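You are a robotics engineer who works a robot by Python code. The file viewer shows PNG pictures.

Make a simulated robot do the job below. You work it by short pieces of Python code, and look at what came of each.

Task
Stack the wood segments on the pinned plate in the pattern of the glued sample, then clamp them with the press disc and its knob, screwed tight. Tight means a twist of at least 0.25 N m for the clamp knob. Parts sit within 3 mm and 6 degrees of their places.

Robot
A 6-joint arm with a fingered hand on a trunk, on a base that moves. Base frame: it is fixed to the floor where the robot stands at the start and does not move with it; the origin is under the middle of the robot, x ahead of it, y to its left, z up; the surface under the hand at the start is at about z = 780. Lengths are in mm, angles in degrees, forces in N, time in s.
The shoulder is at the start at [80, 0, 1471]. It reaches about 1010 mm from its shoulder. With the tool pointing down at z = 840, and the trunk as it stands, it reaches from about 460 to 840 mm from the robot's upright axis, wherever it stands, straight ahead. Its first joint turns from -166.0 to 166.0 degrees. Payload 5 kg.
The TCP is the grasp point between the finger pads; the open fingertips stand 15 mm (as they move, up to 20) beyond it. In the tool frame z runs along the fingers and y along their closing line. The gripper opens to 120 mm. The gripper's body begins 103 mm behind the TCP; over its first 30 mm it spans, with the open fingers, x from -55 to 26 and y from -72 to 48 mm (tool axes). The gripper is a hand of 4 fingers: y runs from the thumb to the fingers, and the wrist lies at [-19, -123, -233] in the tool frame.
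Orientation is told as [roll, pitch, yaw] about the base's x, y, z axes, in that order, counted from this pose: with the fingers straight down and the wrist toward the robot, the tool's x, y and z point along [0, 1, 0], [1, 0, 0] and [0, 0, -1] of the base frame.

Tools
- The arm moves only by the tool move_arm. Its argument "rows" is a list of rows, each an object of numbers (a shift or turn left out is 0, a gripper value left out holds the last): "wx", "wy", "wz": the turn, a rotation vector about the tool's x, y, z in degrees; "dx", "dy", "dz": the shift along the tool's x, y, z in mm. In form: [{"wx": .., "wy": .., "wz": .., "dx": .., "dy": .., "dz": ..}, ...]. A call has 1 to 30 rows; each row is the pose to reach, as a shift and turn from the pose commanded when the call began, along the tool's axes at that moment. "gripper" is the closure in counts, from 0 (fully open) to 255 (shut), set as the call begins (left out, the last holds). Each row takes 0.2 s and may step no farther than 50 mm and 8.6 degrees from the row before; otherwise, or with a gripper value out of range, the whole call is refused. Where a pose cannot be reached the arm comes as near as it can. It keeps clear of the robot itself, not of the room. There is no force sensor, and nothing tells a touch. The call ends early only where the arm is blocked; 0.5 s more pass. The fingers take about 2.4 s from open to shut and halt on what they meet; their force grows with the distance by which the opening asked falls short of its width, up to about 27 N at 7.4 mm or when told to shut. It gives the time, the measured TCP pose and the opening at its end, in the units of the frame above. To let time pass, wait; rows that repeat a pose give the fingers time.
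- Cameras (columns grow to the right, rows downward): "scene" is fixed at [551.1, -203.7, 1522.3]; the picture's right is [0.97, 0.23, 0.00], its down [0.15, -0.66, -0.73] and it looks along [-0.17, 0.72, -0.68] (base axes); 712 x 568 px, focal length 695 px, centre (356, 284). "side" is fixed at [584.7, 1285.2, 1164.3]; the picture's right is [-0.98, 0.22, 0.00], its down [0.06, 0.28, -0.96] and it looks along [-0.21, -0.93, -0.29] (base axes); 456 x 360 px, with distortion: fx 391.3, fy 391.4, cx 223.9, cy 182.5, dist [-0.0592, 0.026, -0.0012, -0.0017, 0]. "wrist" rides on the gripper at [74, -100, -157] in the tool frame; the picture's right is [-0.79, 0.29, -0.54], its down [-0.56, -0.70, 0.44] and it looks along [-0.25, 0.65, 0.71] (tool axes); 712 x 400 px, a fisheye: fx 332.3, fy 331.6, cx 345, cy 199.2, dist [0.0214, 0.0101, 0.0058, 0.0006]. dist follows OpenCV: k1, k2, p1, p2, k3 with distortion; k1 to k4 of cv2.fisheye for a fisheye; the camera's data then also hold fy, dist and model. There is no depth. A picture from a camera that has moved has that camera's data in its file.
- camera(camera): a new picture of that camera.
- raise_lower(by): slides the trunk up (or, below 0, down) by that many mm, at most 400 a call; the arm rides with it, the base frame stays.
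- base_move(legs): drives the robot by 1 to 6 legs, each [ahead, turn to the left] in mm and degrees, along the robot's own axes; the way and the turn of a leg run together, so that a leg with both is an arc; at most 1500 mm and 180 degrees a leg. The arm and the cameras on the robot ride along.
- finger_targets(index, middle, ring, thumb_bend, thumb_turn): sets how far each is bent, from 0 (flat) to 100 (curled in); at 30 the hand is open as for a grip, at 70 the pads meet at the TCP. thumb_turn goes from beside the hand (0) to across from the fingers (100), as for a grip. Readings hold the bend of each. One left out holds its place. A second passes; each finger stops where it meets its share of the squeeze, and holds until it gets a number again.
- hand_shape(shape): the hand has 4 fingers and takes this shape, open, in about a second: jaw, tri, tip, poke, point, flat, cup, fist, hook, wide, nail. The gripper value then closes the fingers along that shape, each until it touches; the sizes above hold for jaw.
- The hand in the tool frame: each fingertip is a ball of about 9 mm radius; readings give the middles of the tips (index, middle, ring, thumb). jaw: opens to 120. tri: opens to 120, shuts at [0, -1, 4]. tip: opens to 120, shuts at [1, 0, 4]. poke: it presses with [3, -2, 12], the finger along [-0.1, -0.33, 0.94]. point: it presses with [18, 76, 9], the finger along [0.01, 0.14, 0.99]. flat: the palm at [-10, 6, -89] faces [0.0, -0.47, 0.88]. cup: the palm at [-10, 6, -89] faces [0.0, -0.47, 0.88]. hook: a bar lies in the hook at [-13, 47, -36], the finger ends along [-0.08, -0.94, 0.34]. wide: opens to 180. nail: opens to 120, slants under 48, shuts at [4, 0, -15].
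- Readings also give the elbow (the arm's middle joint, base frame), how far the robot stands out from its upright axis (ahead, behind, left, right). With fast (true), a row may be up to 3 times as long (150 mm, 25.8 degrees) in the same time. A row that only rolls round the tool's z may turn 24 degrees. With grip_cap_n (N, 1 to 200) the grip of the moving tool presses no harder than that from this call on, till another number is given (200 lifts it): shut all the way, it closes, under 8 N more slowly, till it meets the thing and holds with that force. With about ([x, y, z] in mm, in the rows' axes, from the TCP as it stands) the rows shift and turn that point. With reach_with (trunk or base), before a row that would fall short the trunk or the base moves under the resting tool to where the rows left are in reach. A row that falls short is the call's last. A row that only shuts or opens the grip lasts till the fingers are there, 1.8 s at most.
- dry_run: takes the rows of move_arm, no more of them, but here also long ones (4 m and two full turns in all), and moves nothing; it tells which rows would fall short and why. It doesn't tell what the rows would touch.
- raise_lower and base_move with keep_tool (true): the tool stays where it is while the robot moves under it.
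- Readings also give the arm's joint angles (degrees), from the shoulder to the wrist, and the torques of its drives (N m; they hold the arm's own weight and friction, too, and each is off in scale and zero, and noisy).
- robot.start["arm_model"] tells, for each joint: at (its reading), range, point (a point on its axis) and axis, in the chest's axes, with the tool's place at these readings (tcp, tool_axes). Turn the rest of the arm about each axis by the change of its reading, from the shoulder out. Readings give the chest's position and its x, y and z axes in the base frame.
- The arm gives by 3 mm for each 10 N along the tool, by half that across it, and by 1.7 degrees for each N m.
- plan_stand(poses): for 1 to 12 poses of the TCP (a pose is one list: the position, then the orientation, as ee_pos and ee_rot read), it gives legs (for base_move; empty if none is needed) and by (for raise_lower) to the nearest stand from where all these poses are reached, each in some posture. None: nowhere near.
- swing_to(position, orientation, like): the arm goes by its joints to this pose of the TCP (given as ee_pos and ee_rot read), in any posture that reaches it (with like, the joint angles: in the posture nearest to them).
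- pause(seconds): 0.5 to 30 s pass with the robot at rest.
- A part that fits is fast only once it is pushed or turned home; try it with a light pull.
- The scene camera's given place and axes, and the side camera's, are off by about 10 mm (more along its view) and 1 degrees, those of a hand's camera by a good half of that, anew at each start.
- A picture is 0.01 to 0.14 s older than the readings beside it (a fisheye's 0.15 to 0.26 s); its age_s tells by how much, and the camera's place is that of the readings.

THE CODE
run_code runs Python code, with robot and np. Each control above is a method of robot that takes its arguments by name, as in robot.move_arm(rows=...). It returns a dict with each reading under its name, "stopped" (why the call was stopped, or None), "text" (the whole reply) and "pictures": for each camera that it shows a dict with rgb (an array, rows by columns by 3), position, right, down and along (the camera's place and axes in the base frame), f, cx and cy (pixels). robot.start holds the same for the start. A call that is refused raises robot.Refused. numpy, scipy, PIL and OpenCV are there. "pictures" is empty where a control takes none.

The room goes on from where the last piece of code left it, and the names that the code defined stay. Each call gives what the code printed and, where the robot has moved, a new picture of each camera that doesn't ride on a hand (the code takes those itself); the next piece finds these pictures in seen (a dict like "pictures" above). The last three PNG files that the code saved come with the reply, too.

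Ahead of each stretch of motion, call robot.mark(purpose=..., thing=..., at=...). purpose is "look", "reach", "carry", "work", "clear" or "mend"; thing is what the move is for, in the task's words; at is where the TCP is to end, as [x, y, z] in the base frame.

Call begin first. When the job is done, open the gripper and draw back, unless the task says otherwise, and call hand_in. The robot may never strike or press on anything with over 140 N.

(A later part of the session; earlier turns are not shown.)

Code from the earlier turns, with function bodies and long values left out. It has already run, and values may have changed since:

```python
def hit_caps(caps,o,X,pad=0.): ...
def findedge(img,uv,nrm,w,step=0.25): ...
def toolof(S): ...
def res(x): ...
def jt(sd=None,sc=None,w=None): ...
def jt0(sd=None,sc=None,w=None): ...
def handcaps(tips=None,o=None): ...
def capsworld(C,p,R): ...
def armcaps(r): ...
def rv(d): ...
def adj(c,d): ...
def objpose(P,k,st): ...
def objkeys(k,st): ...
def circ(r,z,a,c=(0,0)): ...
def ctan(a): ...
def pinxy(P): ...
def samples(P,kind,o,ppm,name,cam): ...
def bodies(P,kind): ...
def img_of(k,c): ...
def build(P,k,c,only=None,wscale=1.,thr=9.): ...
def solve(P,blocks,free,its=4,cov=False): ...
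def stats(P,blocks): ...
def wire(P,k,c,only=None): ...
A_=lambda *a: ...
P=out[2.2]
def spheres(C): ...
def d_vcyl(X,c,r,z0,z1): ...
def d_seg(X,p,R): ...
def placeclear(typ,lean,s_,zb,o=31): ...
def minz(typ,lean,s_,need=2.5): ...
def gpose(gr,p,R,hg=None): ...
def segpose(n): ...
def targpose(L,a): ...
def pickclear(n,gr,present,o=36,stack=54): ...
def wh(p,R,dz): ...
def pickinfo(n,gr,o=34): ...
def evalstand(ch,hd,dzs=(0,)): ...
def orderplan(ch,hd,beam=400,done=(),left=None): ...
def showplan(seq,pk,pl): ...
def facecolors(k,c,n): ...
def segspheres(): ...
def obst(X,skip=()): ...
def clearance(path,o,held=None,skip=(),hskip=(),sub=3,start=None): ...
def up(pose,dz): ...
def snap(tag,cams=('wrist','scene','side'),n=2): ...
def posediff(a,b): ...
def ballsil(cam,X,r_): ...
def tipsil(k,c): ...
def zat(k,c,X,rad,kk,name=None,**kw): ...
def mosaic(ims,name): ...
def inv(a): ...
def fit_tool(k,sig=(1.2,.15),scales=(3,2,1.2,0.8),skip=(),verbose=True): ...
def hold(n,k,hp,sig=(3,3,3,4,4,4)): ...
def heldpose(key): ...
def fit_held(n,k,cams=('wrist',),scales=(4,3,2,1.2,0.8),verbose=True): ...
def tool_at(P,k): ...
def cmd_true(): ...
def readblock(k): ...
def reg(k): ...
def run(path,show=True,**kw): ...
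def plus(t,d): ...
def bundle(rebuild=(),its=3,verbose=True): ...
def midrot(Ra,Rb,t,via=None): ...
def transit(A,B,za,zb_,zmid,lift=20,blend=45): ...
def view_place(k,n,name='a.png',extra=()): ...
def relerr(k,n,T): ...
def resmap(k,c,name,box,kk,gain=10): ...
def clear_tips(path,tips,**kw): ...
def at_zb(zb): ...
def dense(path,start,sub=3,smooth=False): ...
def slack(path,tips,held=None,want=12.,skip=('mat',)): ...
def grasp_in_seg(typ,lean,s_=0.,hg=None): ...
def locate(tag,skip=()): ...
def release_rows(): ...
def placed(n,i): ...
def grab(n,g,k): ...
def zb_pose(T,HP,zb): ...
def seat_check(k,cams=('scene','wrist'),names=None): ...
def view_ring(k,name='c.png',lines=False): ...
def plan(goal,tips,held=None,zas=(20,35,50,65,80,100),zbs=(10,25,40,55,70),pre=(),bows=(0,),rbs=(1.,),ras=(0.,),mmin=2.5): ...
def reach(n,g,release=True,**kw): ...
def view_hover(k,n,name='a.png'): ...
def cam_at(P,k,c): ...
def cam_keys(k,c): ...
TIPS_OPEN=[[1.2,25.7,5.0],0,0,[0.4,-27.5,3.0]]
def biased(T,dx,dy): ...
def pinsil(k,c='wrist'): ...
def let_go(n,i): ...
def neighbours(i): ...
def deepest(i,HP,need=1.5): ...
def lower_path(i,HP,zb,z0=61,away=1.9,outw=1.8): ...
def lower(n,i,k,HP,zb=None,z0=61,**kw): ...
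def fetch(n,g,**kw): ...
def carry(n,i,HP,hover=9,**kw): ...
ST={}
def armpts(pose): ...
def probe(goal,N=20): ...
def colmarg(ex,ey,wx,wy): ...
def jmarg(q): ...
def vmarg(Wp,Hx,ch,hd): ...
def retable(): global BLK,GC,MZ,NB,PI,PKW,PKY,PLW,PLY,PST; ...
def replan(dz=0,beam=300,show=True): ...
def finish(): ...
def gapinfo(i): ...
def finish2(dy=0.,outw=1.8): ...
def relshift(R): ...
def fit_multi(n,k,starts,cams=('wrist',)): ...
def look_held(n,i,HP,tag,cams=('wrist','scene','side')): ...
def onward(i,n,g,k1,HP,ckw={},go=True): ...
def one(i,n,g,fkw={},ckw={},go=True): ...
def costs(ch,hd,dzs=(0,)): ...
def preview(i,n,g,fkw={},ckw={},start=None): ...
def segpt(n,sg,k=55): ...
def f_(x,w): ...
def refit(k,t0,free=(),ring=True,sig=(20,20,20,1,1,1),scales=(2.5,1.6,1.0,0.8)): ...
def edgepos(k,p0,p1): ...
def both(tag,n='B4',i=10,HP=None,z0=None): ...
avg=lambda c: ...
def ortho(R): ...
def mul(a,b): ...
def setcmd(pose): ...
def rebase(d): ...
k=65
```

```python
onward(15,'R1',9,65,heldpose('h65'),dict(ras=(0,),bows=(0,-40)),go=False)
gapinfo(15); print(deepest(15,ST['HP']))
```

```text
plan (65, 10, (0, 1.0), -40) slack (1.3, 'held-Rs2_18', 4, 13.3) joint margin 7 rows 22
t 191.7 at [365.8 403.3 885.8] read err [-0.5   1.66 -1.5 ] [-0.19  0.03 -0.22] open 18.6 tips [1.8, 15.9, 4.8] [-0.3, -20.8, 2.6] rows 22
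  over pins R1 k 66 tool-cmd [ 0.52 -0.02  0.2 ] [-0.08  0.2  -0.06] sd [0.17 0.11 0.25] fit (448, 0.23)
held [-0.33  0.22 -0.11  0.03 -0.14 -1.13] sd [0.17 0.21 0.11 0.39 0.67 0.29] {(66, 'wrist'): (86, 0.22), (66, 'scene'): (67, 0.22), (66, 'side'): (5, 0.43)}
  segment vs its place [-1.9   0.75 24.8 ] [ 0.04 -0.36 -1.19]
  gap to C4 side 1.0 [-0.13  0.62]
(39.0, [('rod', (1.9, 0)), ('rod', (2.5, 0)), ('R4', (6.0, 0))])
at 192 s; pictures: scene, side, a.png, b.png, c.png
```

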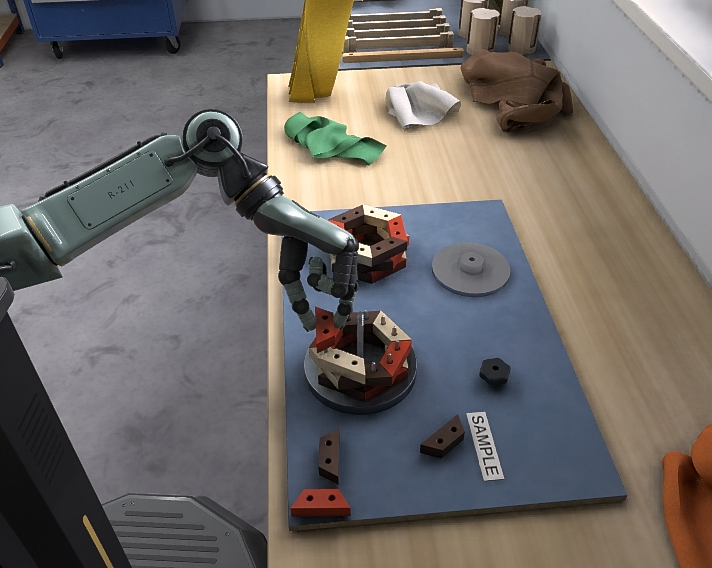

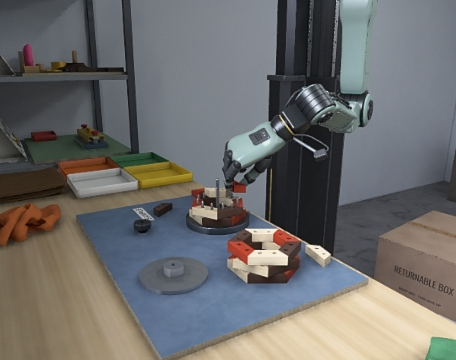

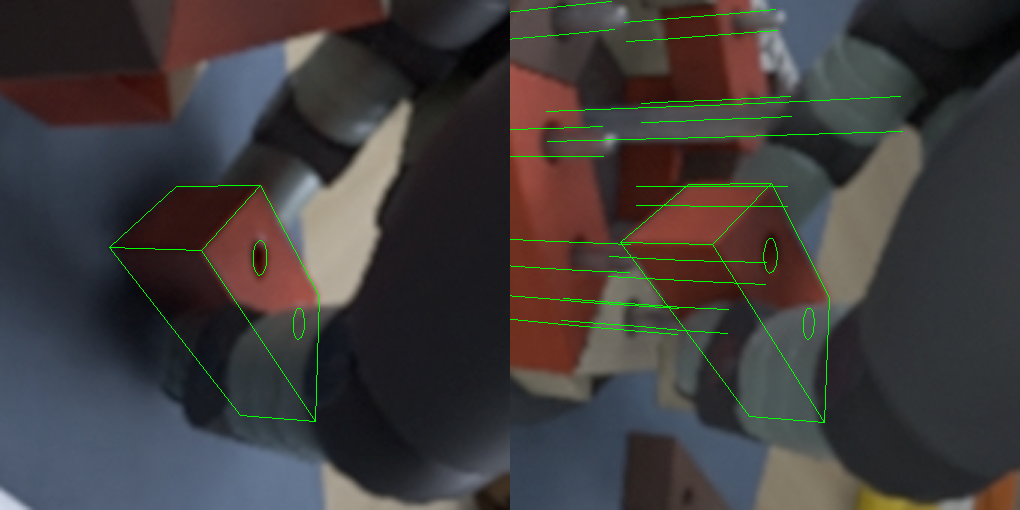

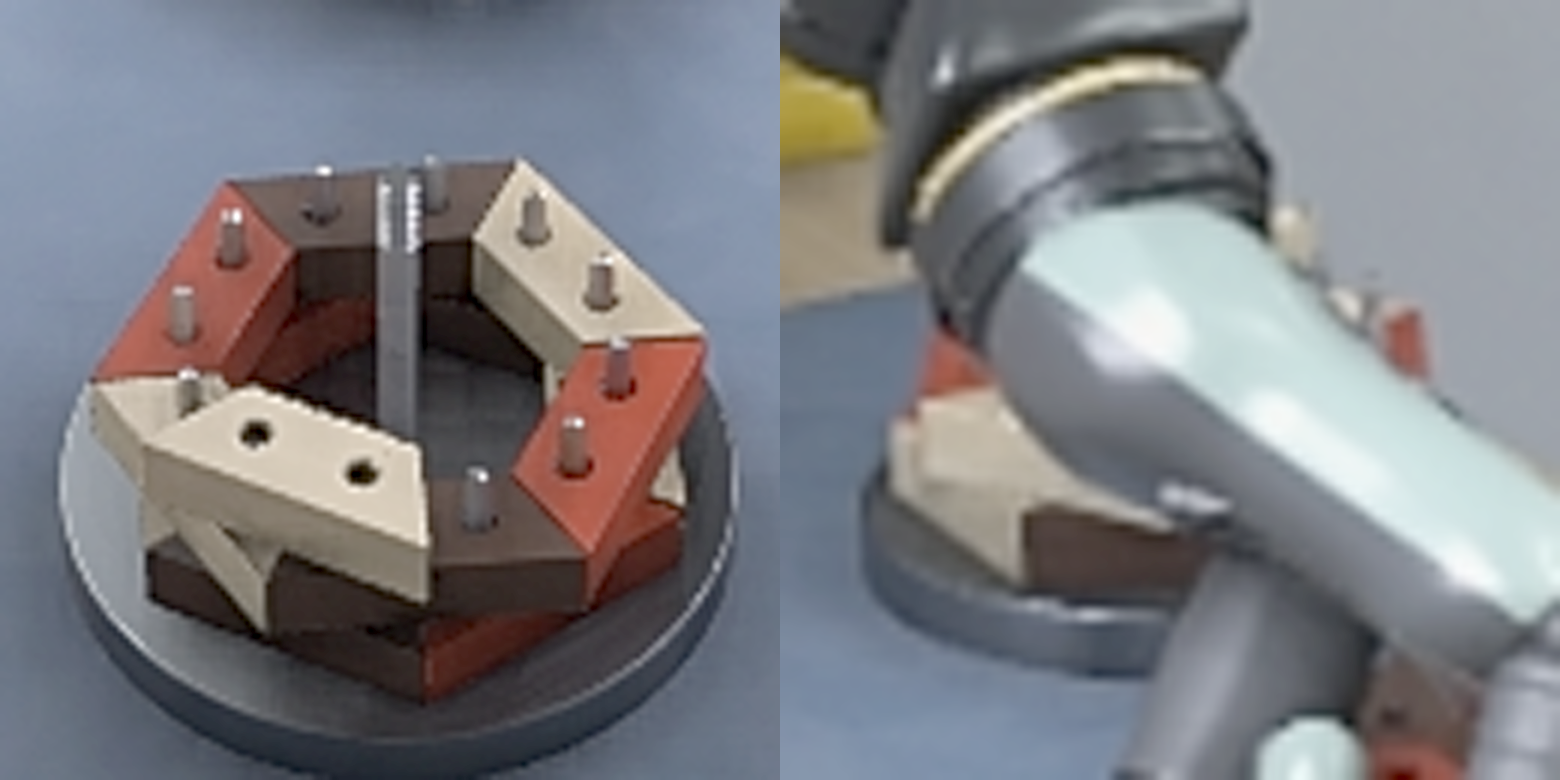

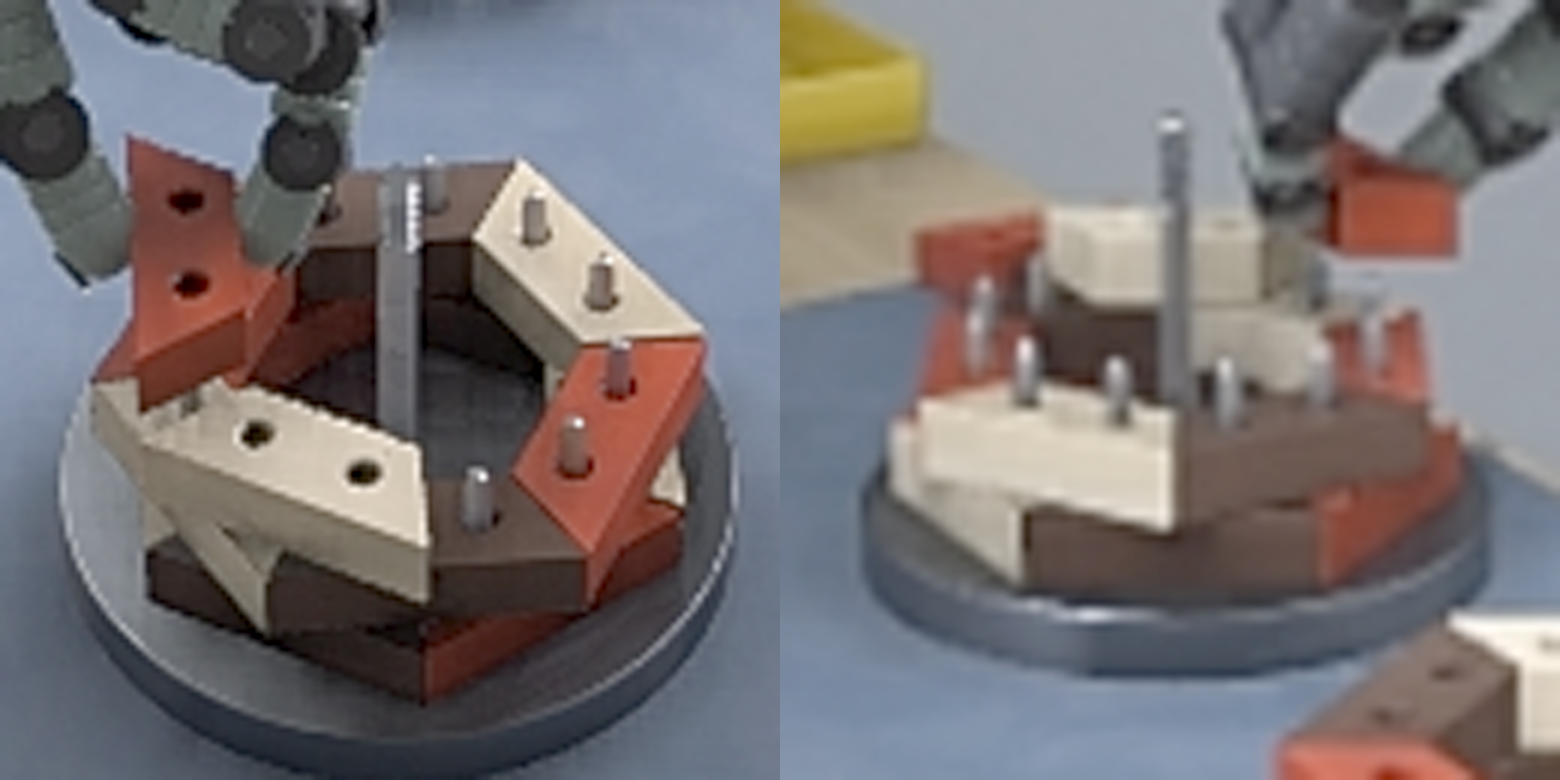

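```python
finish()
```

```text
lower [57. 53. 49. 45. 42. 39.] seat 36 neighbours [1] [('rod', (1.9, 0)), ('rod', (2.5, 0)), ('R4', (6.0, 0))]
t 193.8 at [363.2 402.9 864.2] read err [ 1.29  1.16 -0.32] [-0.2  -0.04  0.15] open 18.3 tips [1.8, 15.9, 4.8] [-0.3, -20.8, 2.6] rows 6
  down R1 k 67 tool-cmd [ 0.43 -0.16  1.73] [-0.13  0.02  0.19] sd [0.19 0.12 0.24] fit (378, 0.23)
held [-0.16  0.23 -0.06 -0.25 -1.31 -0.22] sd [0.68 0.79 0.47 0.57 1.25 0.66] {(67, 'wrist'): (79, 0.18)}
  segment vs its place [0.37 0.76 4.69] [-0.13 -1.37 -0.03]
  lag -0.3 slip [-0.2  0.2 -0.1] ok True
t 195.7 at [361.8 402.5 867.2] read err [0.03 0.49 0.08] [-0.1  -0.01  0.15] open 36.0 tips [1.2, 25.8, 4.8] [0.0, -27.5, 3.4] rows 3
  released R1 k 68 tool-cmd [-0.08 -0.48  0.48] [-0.03  0.03  0.19] sd [0.2  0.12 0.25] fit (365, 0.27)
  seated? (45, 80, array([ 0.33,  0.42,  0.57, -0.47, -0.38, -0.25])) next [(37, np.float64(3.7)), (21, np.float64(20.1)), (11, np.float64(9.2)), (8, np.float64(14.3))]
at 196 s; pictures: scene, side, a.png, c.png
```

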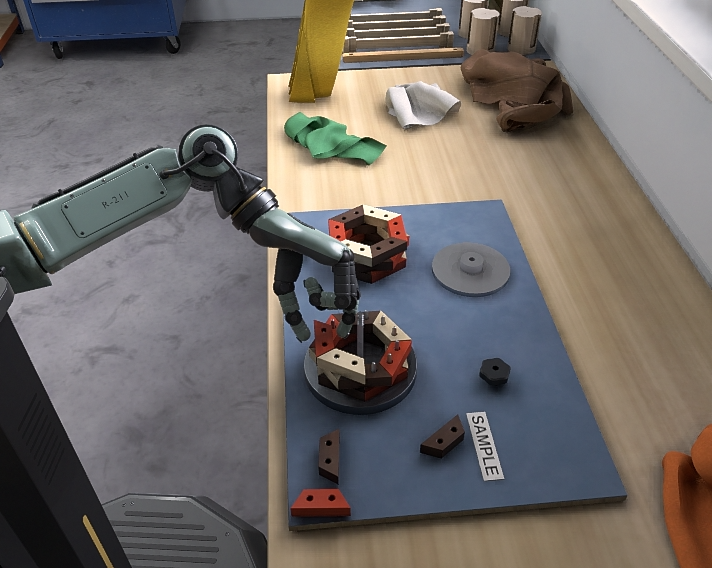

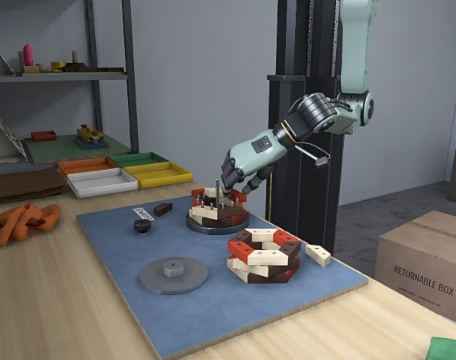

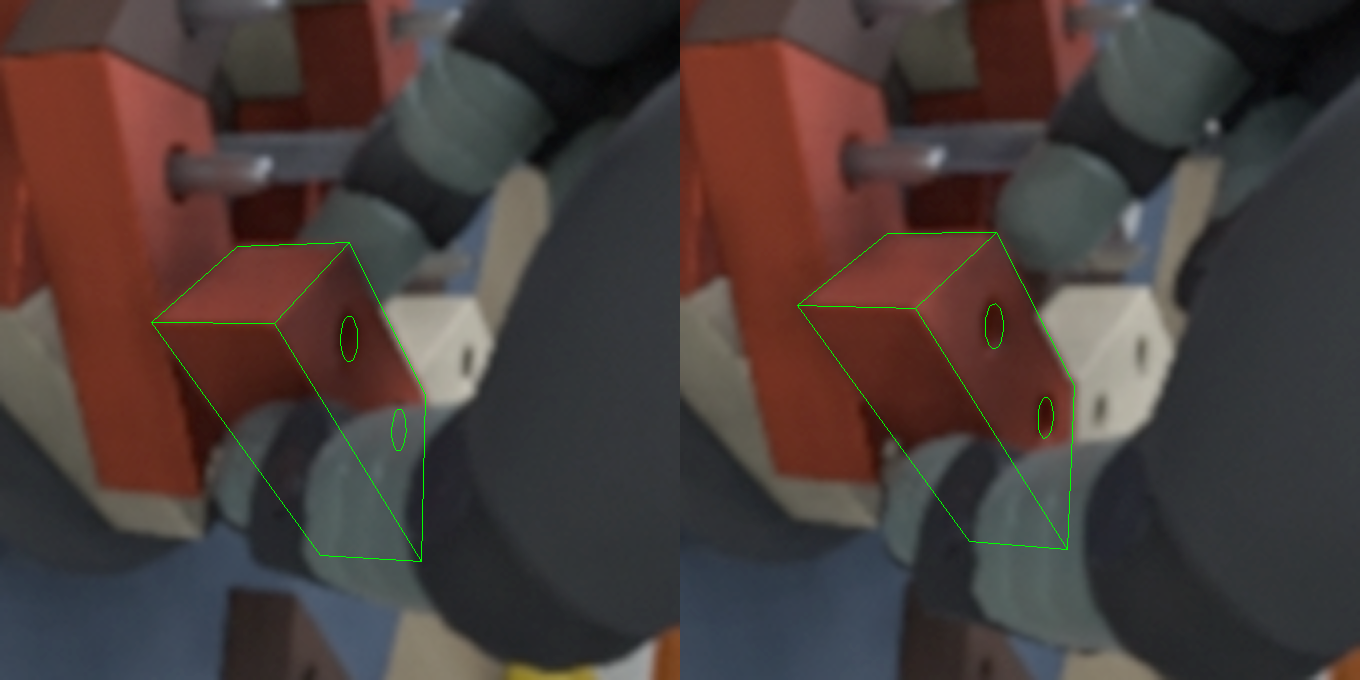

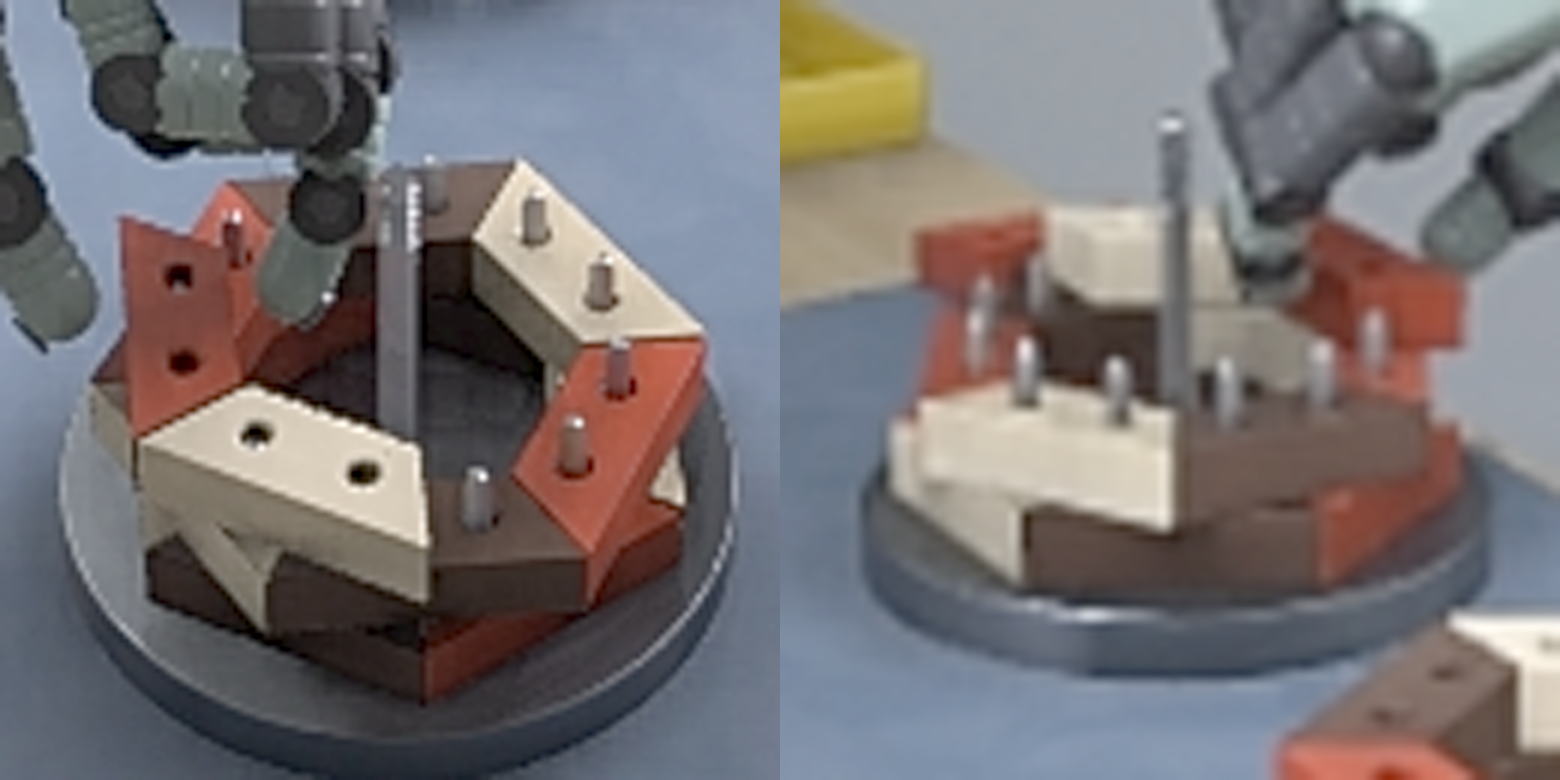

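```python
preview(16,'B3',6,dict(rbs=(1,),ras=(0,),bows=(0,-40)),dict(ras=(0,),bows=(0,-40)))
```

```text
plan (35, 55, (0, 1), -40) slack (0.7, 'rod', 2, 10.3) joint margin 6 rows 8
every row is in reach
fingertips at the last pose, as now be
  grasp clearance [('mat', (1.4, 0)), ('B3', (4.8, 0)), ('C4', (33.3, 0)), ('plate', (44.8, 0))]
  plan (65, 10, (0, 1.0), -40) slack (0.9, 'C4', 7, 12.9) joint margin 11 rows 11
took 14.107019186019897
at 196 s; pictures: scene, side
```

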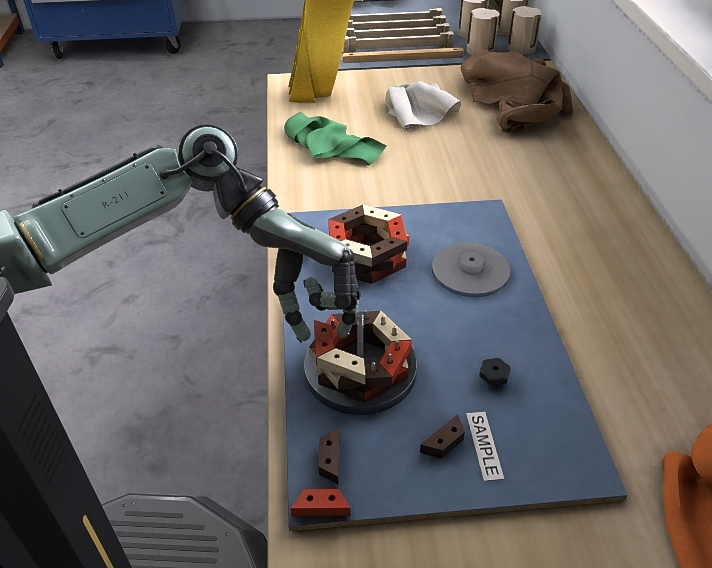

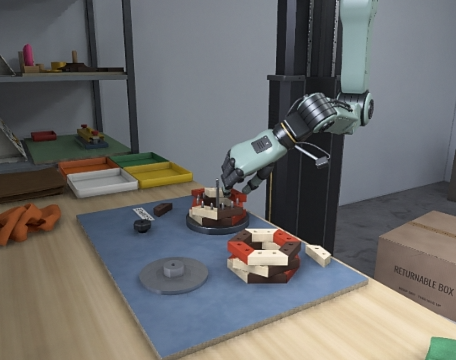

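```python
def camclear(path):
    Xh,r=spheres(handcaps(TIPS_OPEN)[-2:]); best=(1e9,'')
    for p,R in path:
        for k_,v in obst(Xh@R.T+p).items():
            c=float((v-r).min())
            if c<best[0]: best=(round(c),k_)
    return best
_plan0=plan
def plan(*a,**kw):
    p=_plan0(*a,**kw); c=camclear(p); print('  wrist/camera clearance',c); assert c[0]>15; return p
one(16,'B3',6,fkw=dict(rbs=(1,),ras=(0,),bows=(-40,)),ckw=dict(ras=(0,),bows=(0,-40)))
```

```text
plan (35, 55, (0, 1), -40) slack (0.7, 'rod', 2, 10.3) joint margin 6 rows 8
  wrist/camera clearance (99, 'pins')
  grasp clearance [('mat', (1.4, 0)), ('B3', (4.8, 0)), ('C4', (33.3, 0)), ('plate', (44.8, 0))]
t 198.1 at [401.8 266.9 809.2] read err [-0.45  0.56  0.98] [0.09 0.   0.26] open 36.0 tips [1.2, 25.8, 4.8] [0.0, -27.5, 3.4] rows 9
t 199.8 at [401.8 266.9 809.2] read err [-0.35  0.56  1.48] [ 0.11 -0.09  0.26] open 19.5 tips [2.2, 17.9, 4.6] [-0.6, -18.2, 3.2] rows 1
  grip B3 k 69 tool-cmd [-1.18  0.09  1.32] [ 0.07 -0.08  0.14] sd [0.13 0.1  0.12] fit (384, 0.23)
held [-0.63  0.34 -0.02  0.01  0.    1.77] sd [0.51 0.39 0.55 0.39 0.39 0.51] {(69, 'wrist'): (72, 0.15)}
  plan (85, 10, (0, 1.0), 0) slack (0.8, 'rod', 10, 8.4) joint margin 10 rows 12
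  wrist/camera clearance (94, 'rod')
t 202.7 at [454.3 383.3 887.3] read err [-1.74  1.   -0.31] [-0.34  0.02  0.03] open 19.5 tips [0.8, 17.4, 5.4] [-0.6, -18.2, 3.2] rows 12
  over pins B3 k 70 tool-cmd [-1.75 -0.52  1.26] [-0.15 -0.    0.1 ] sd [0.11 0.16 0.29] fit (372, 0.16)
held [-0.33  0.14  0.12  0.35  0.79 -0.41] sd [0.26 0.4  0.2  0.81 1.21 0.7 ] {(70, 'wrist'): (82, 0.16), (70, 'scene'): (40, 0.09), (70, 'side'): (6, 0.62)}
  segment vs its place [-0.33 -0.65 26.1 ] [ 0.25  0.69 -0.31]
  lower [57. 53. 49. 45. 39. 36.] seat 36 neighbours [-1] [('R3', (4.1, 0)), ('pins', (4.5, 0)), ('rod', (5.1, 0))]
t 204.7 at [453.7 382.5 862.4] read err [ 0.73  1.19 -0.64] [ 0.1   0.15 -0.29] open 21.0 tips [1.4, 17.2, 4.9] [0.0, -19.9, 3.0] rows 6
  down B3 k 71 tool-cmd [ 0.19 -0.6   1.87] [ 0.05  0.13 -0.22] sd [0.09 0.15 0.28] fit (349, 0.17)
held [-0.3   0.11 -0.21 -0.37 -0.5   0.02] sd [0.67 0.61 0.71 1.38 1.77 1.22] {(71, 'wrist'): (64, 0.12)}
  segment vs its place [ 1.07 -0.41  1.67] [-0.42 -0.37 -0.2 ]
  lag -0.6 slip [-0.3  0.1 -0.2] ok True
t 206.6 at [453.7 382.5 865.4] read err [ 1.53  0.59 -1.34] [ 0.1   0.29 -0.39] open 33.0 tips [0.4, 25.0, 4.9] [-0.2, -25.7, 3.5] rows 3
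  released B3 k 72 tool-cmd [ 1.51  0.17 -0.56] [ 0.07  0.15 -0.21] sd [0.08 0.15 0.28] fit (349, 0.15)
  seated? (48, 61, array([ 0.26,  0.12,  0.4 , -0.11,  0.  , -0.61])) next [(46, np.float64(0.6)), (11, np.float64(9.0)), (6, np.float64(13.3)), (2, np.float64(18.4))]
at 207 s; pictures: scene, side, a.png, b.png, c.png
```

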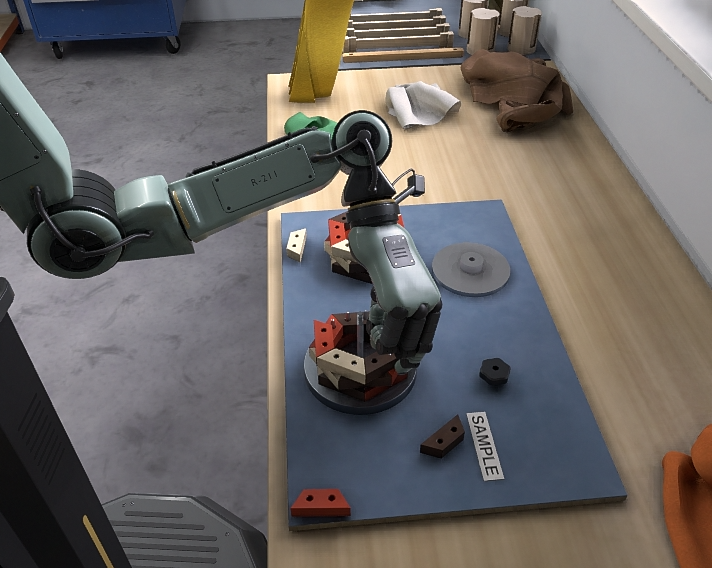

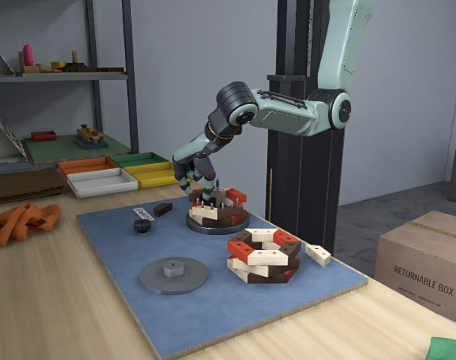

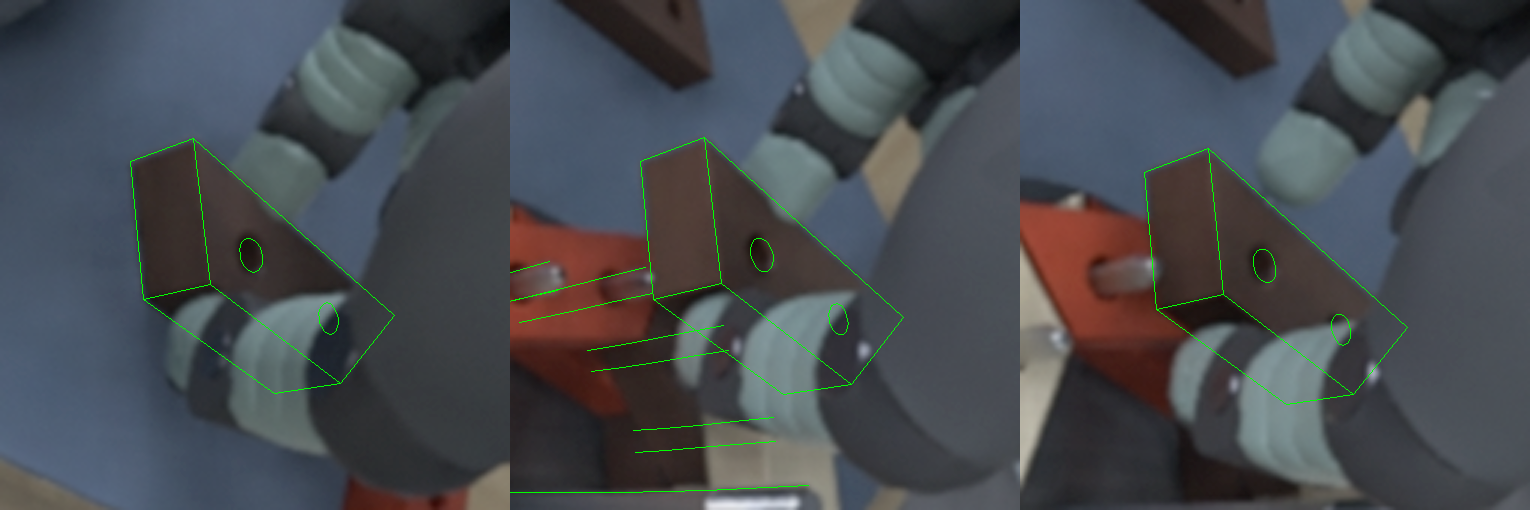

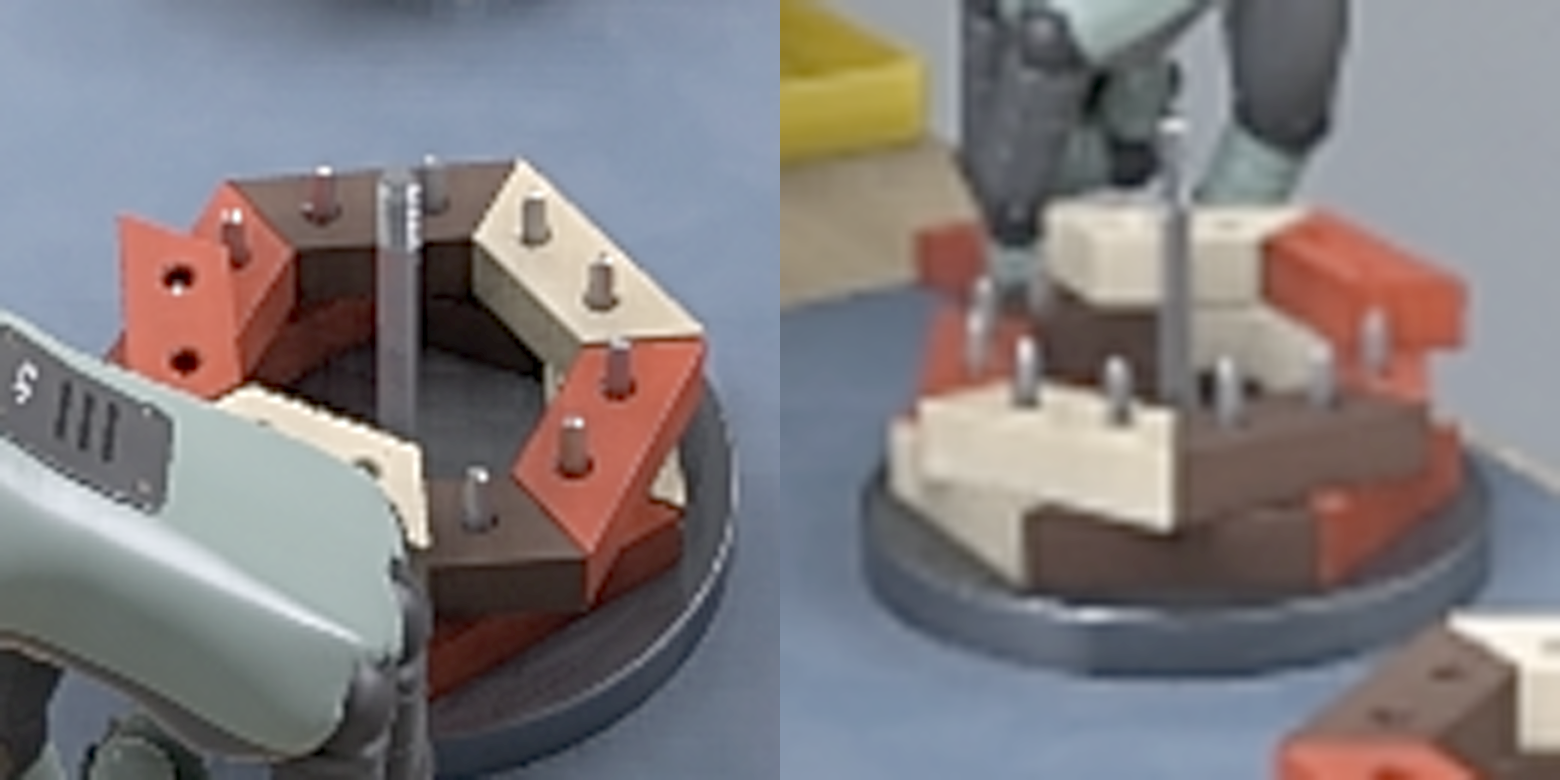

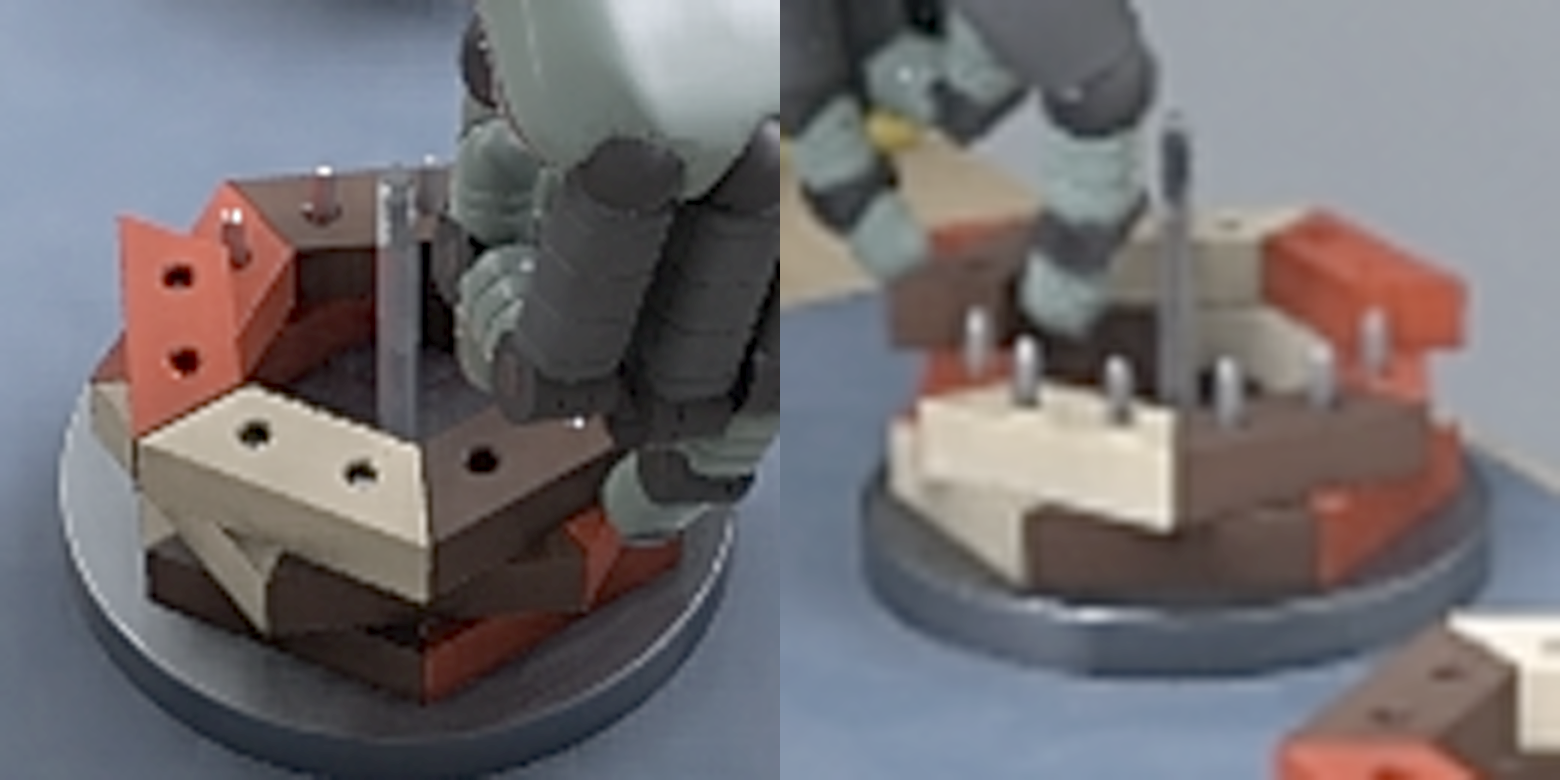

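```python
preview(17,'B5',11,dict(rbs=(1,),ras=(0,),bows=(0,)),dict(ras=(0,),bows=(0,60,-60,90,-90)))
```

```text
plan (35, 70, (0, 1), 0) slack (0.8, 'B3', 0, 3.5) joint margin 11 rows 8
  wrist/camera clearance (69, 'pins')
every row is in reach
fingertips at the last pose, as now be
  grasp clearance [('mat', (1.6, 0)), ('B5', (4.8, 0)), ('B4', (39.3, 0)), ('R3', (39.8, 0))]
  plan (110, 62, (0, 1.0), 0) slack (4.9, 'held-R1', 12, 8.6) joint margin 15 rows 12
  wrist/camera clearance (82, 'pins')
took 72.9333086013794
at 207 s; pictures: scene, side
```

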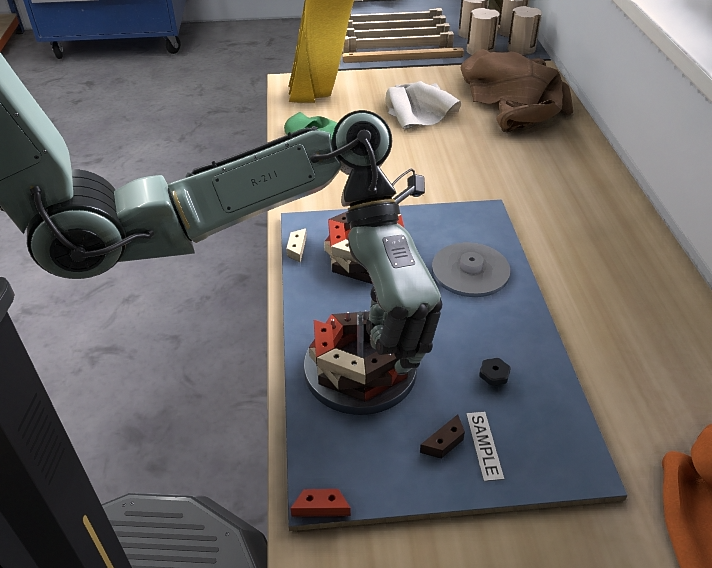

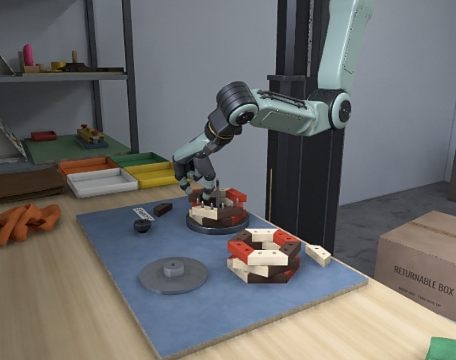

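```python
one(17,'B5',11,fkw=dict(rbs=(1,),ras=(0,),bows=(0,)),ckw=dict(ras=(0,),bows=(0,)))
```

```text
plan (35, 70, (0, 1), 0) slack (0.8, 'B3', 0, 3.5) joint margin 11 rows 8
  wrist/camera clearance (69, 'pins')
  grasp clearance [('mat', (1.6, 0)), ('B5', (4.8, 0)), ('B4', (39.3, 0)), ('R3', (39.8, 0))]
t 208.8 at [532.6 299.1 809. ] read err [ 1.17 -0.03  0.01] [-0.01  0.2   0.05] open 33.0 tips [0.4, 25.0, 4.9] [-0.2, -25.7, 3.5] rows 9
t 209.9 at [532.6 299.1 809. ] read err [1.37 0.07 0.31] [0.07 0.14 0.05] open 21.3 tips [1.7, 16.8, 4.3] [0.8, -21.2, 3.2] rows 1
  grip B5 k 73 tool-cmd [ 0.85 -0.24  1.27] [0.06 0.06 0.03] sd [0.24 0.4  0.22] fit (117, 0.12)
held [-0.27  0.17 -0.03 -0.01  0.09  0.2 ] sd [0.36 0.21 0.52 0.39 0.38 0.46] {(73, 'wrist'): (120, 0.17)}
  plan (110, 62, (0, 1.0), 0) slack (4.3, 'rod', 11, 8.0) joint margin 16 rows 11
  wrist/camera clearance (83, 'pins')
t 212.8 at [367.7 429.6 887. ] read err [-0.25 -0.46 -0.74] [-0.04  0.    0.22] open 18.4 tips [2.6, 17.0, 4.6] [1.2, -19.8, 3.7] rows 11
  over pins B5 k 74 tool-cmd [ 0.02 -1.28  0.44] [ 0.01 -0.04  0.15] sd [0.1  0.1  0.21] fit (616, 0.23)
held [ 0.12 -1.15 -0.06  0.42 -0.22  1.72] sd [0.29 0.22 0.29 0.74 0.95 0.54] {(74, 'wrist'): (126, 0.26), (74, 'scene'): (13, 0.18), (74, 'side'): (15, 0.24)}
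  segment vs its place [-1.61 -1.03 25.09] [ 0.39 -0.19  1.88]
  lower [57. 53. 49. 45. 39. 36.] seat 36 neighbours [1] [('R1', (1.0, 0)), ('R1', (3.1, 0)), ('R4', (3.4, 0))]
t 214.9 at [364.5 429.3 862.3] read err [0.2  1.05 0.41] [-0.12  0.24 -0.15] open 17.9 tips [2.8, 18.2, 4.7] [1.6, -19.0, 2.2] rows 6
  down B5 k 75 tool-cmd [0.17 0.25 1.67] [-0.16  0.32 -0.12] sd [0.08 0.08 0.17] fit (618, 0.26)
held [-0.88 -0.15  0.26  0.87 -0.57 -2.31] sd [0.52 0.38 0.64 1.22 1.03 0.88] {(75, 'wrist'): (116, 0.24)}
  segment vs its place [ 0.06 -0.15  1.84] [ 1.2  -0.7  -2.44]
  lag 0.4 slip [-0.9 -0.1  0.3] ok True
t 216.7 at [363.5 430.4 865.3] read err [ 1.34  2.37 -0.89] [-0.05  0.45 -0.25] open 35.0 tips [1.0, 25.3, 5.5] [0.2, -27.2, 3.7] rows 3
  released B5 k 76 tool-cmd [ 0.3   1.71 -0.28] [-0.13  0.41 -0.12] sd [0.08 0.08 0.17] fit (619, 0.22)
  seated? (64, 116, array([ 0.49, -0.02,  1.45,  1.4 , -0.64, -1.06])) next [(59, np.float64(1.1)), (44, np.float64(18.6)), (15, np.float64(8.5)), (11, np.float64(13.5))]
at 217 s; pictures: scene, side, a.png, b.png, c.png
```

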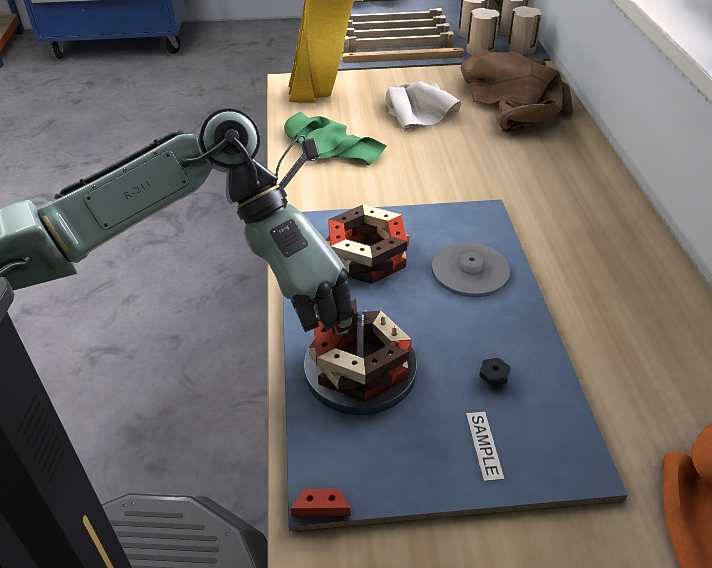

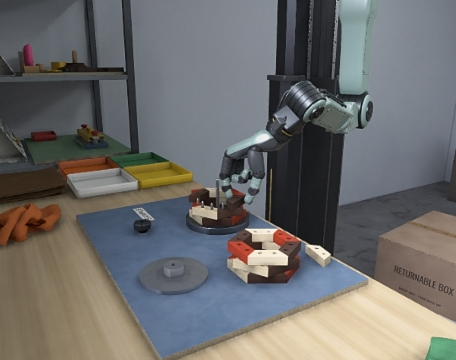

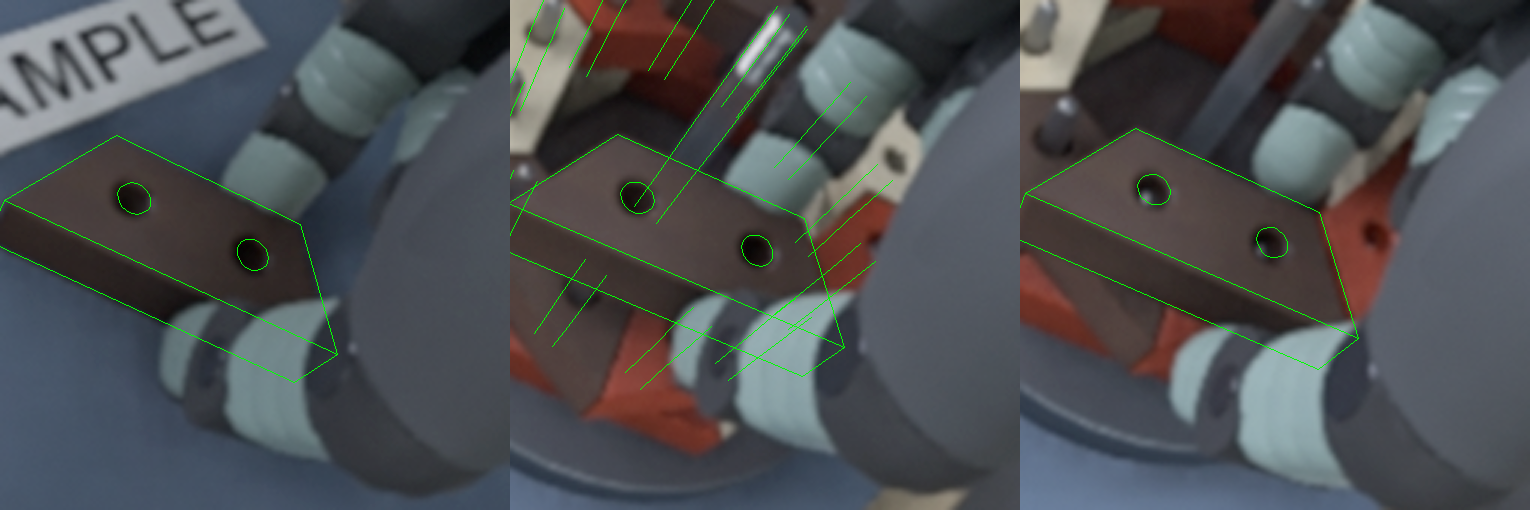

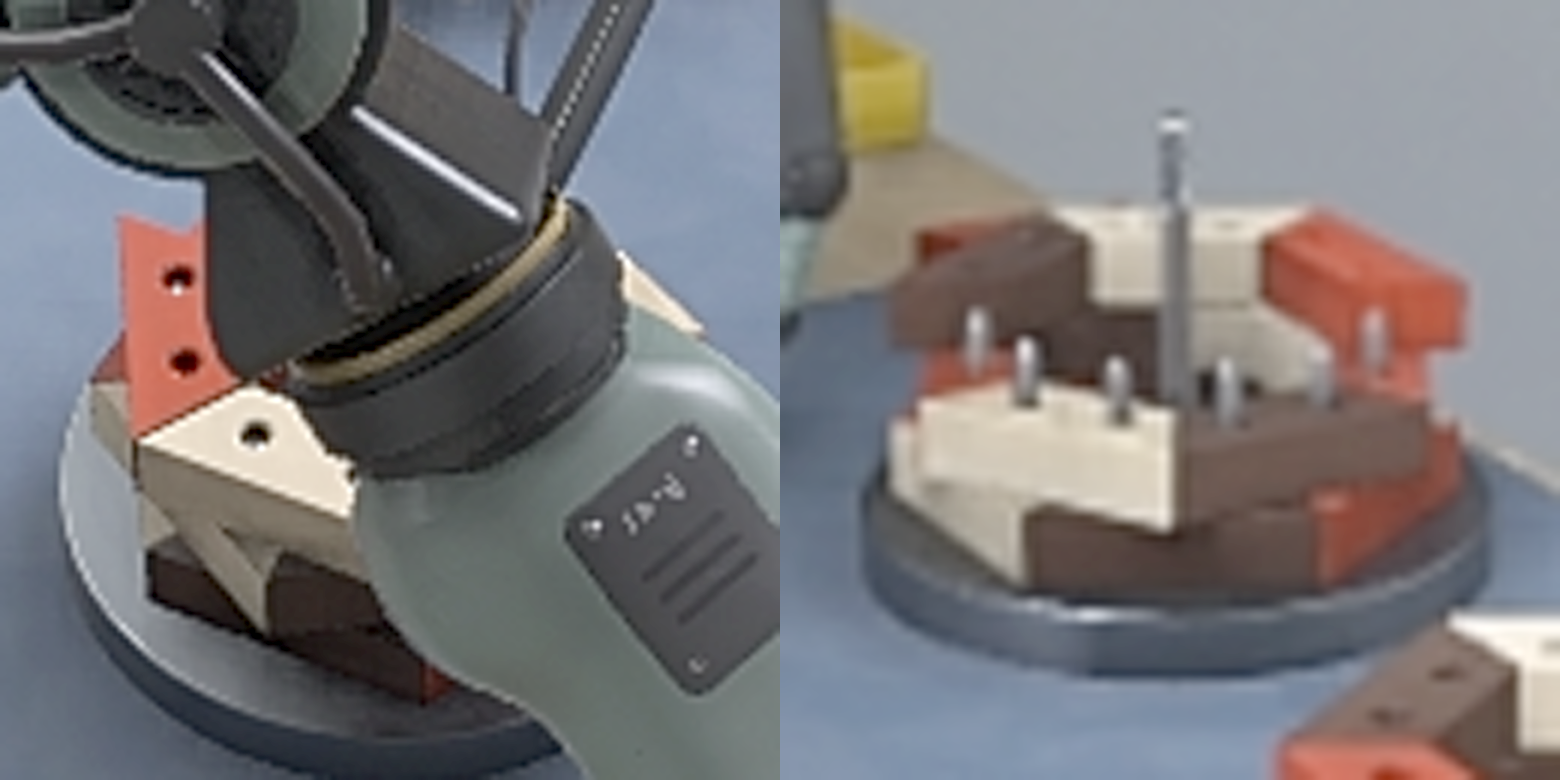

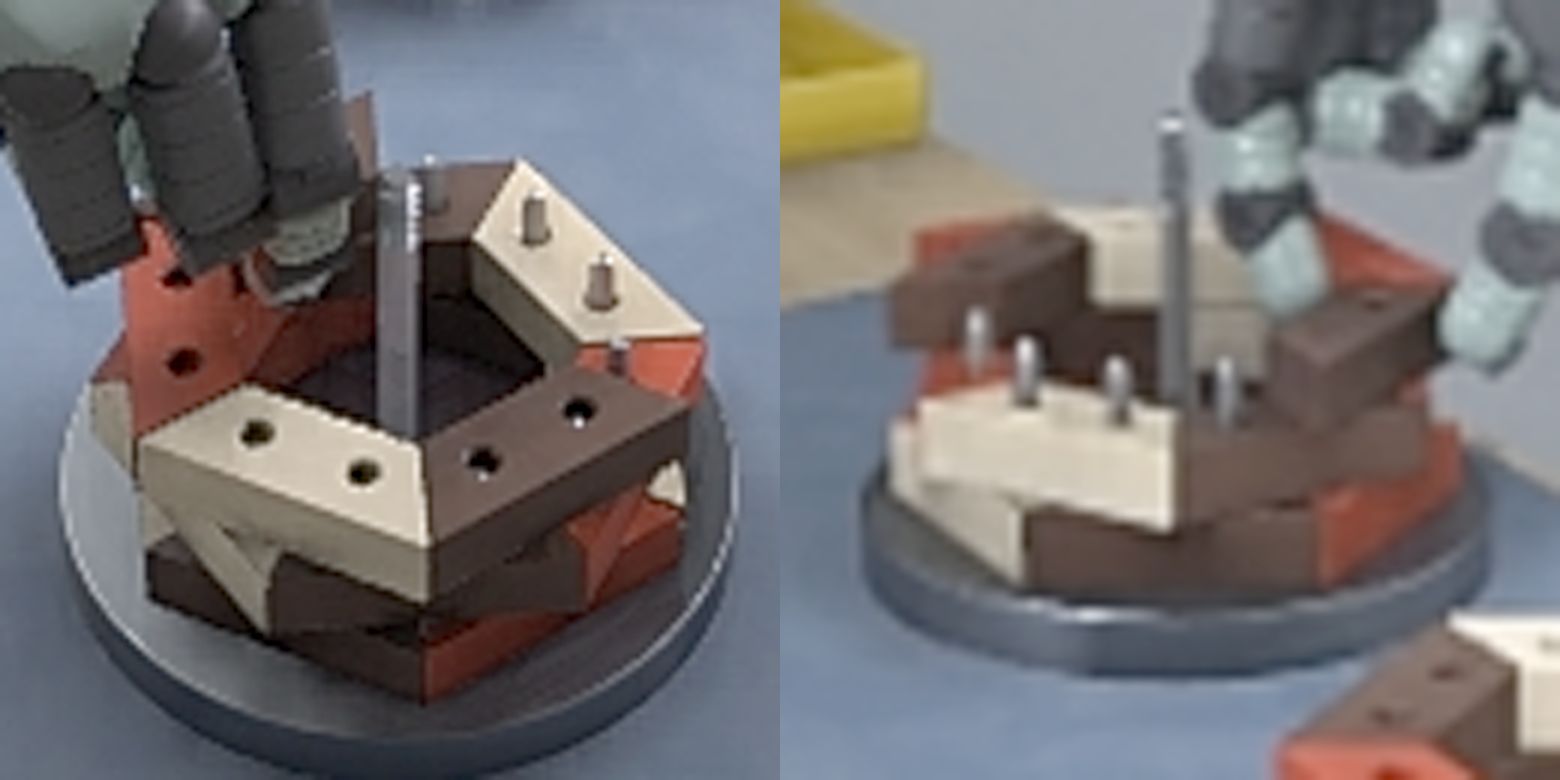

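```python
preview(14,'R6',1,dict(rbs=(1,),ras=(0,),bows=(0,-40)),dict(ras=(0,),bows=(0,-40)))
```

```text
plan (35, 40, (0, 1), -40) slack (0.7, 'R1', 3, 12.7) joint margin 10 rows 10
  wrist/camera clearance (108, 'mat')
every row is in reach
fingertips at the last pose, as now be
  grasp clearance [('mat', (1.6, 0)), ('R6', (4.8, 0)), ('plate', (96.2, 0)), ('C6', (97.9, 0))]
  plan (25, 35, (0, 1.0), -40) slack (2.0, 'held-B3', 10, 14.0) joint margin 25 rows 16
  wrist/camera clearance (97, 'rod')
took 14.462032556533813
at 217 s; pictures: scene, side
```

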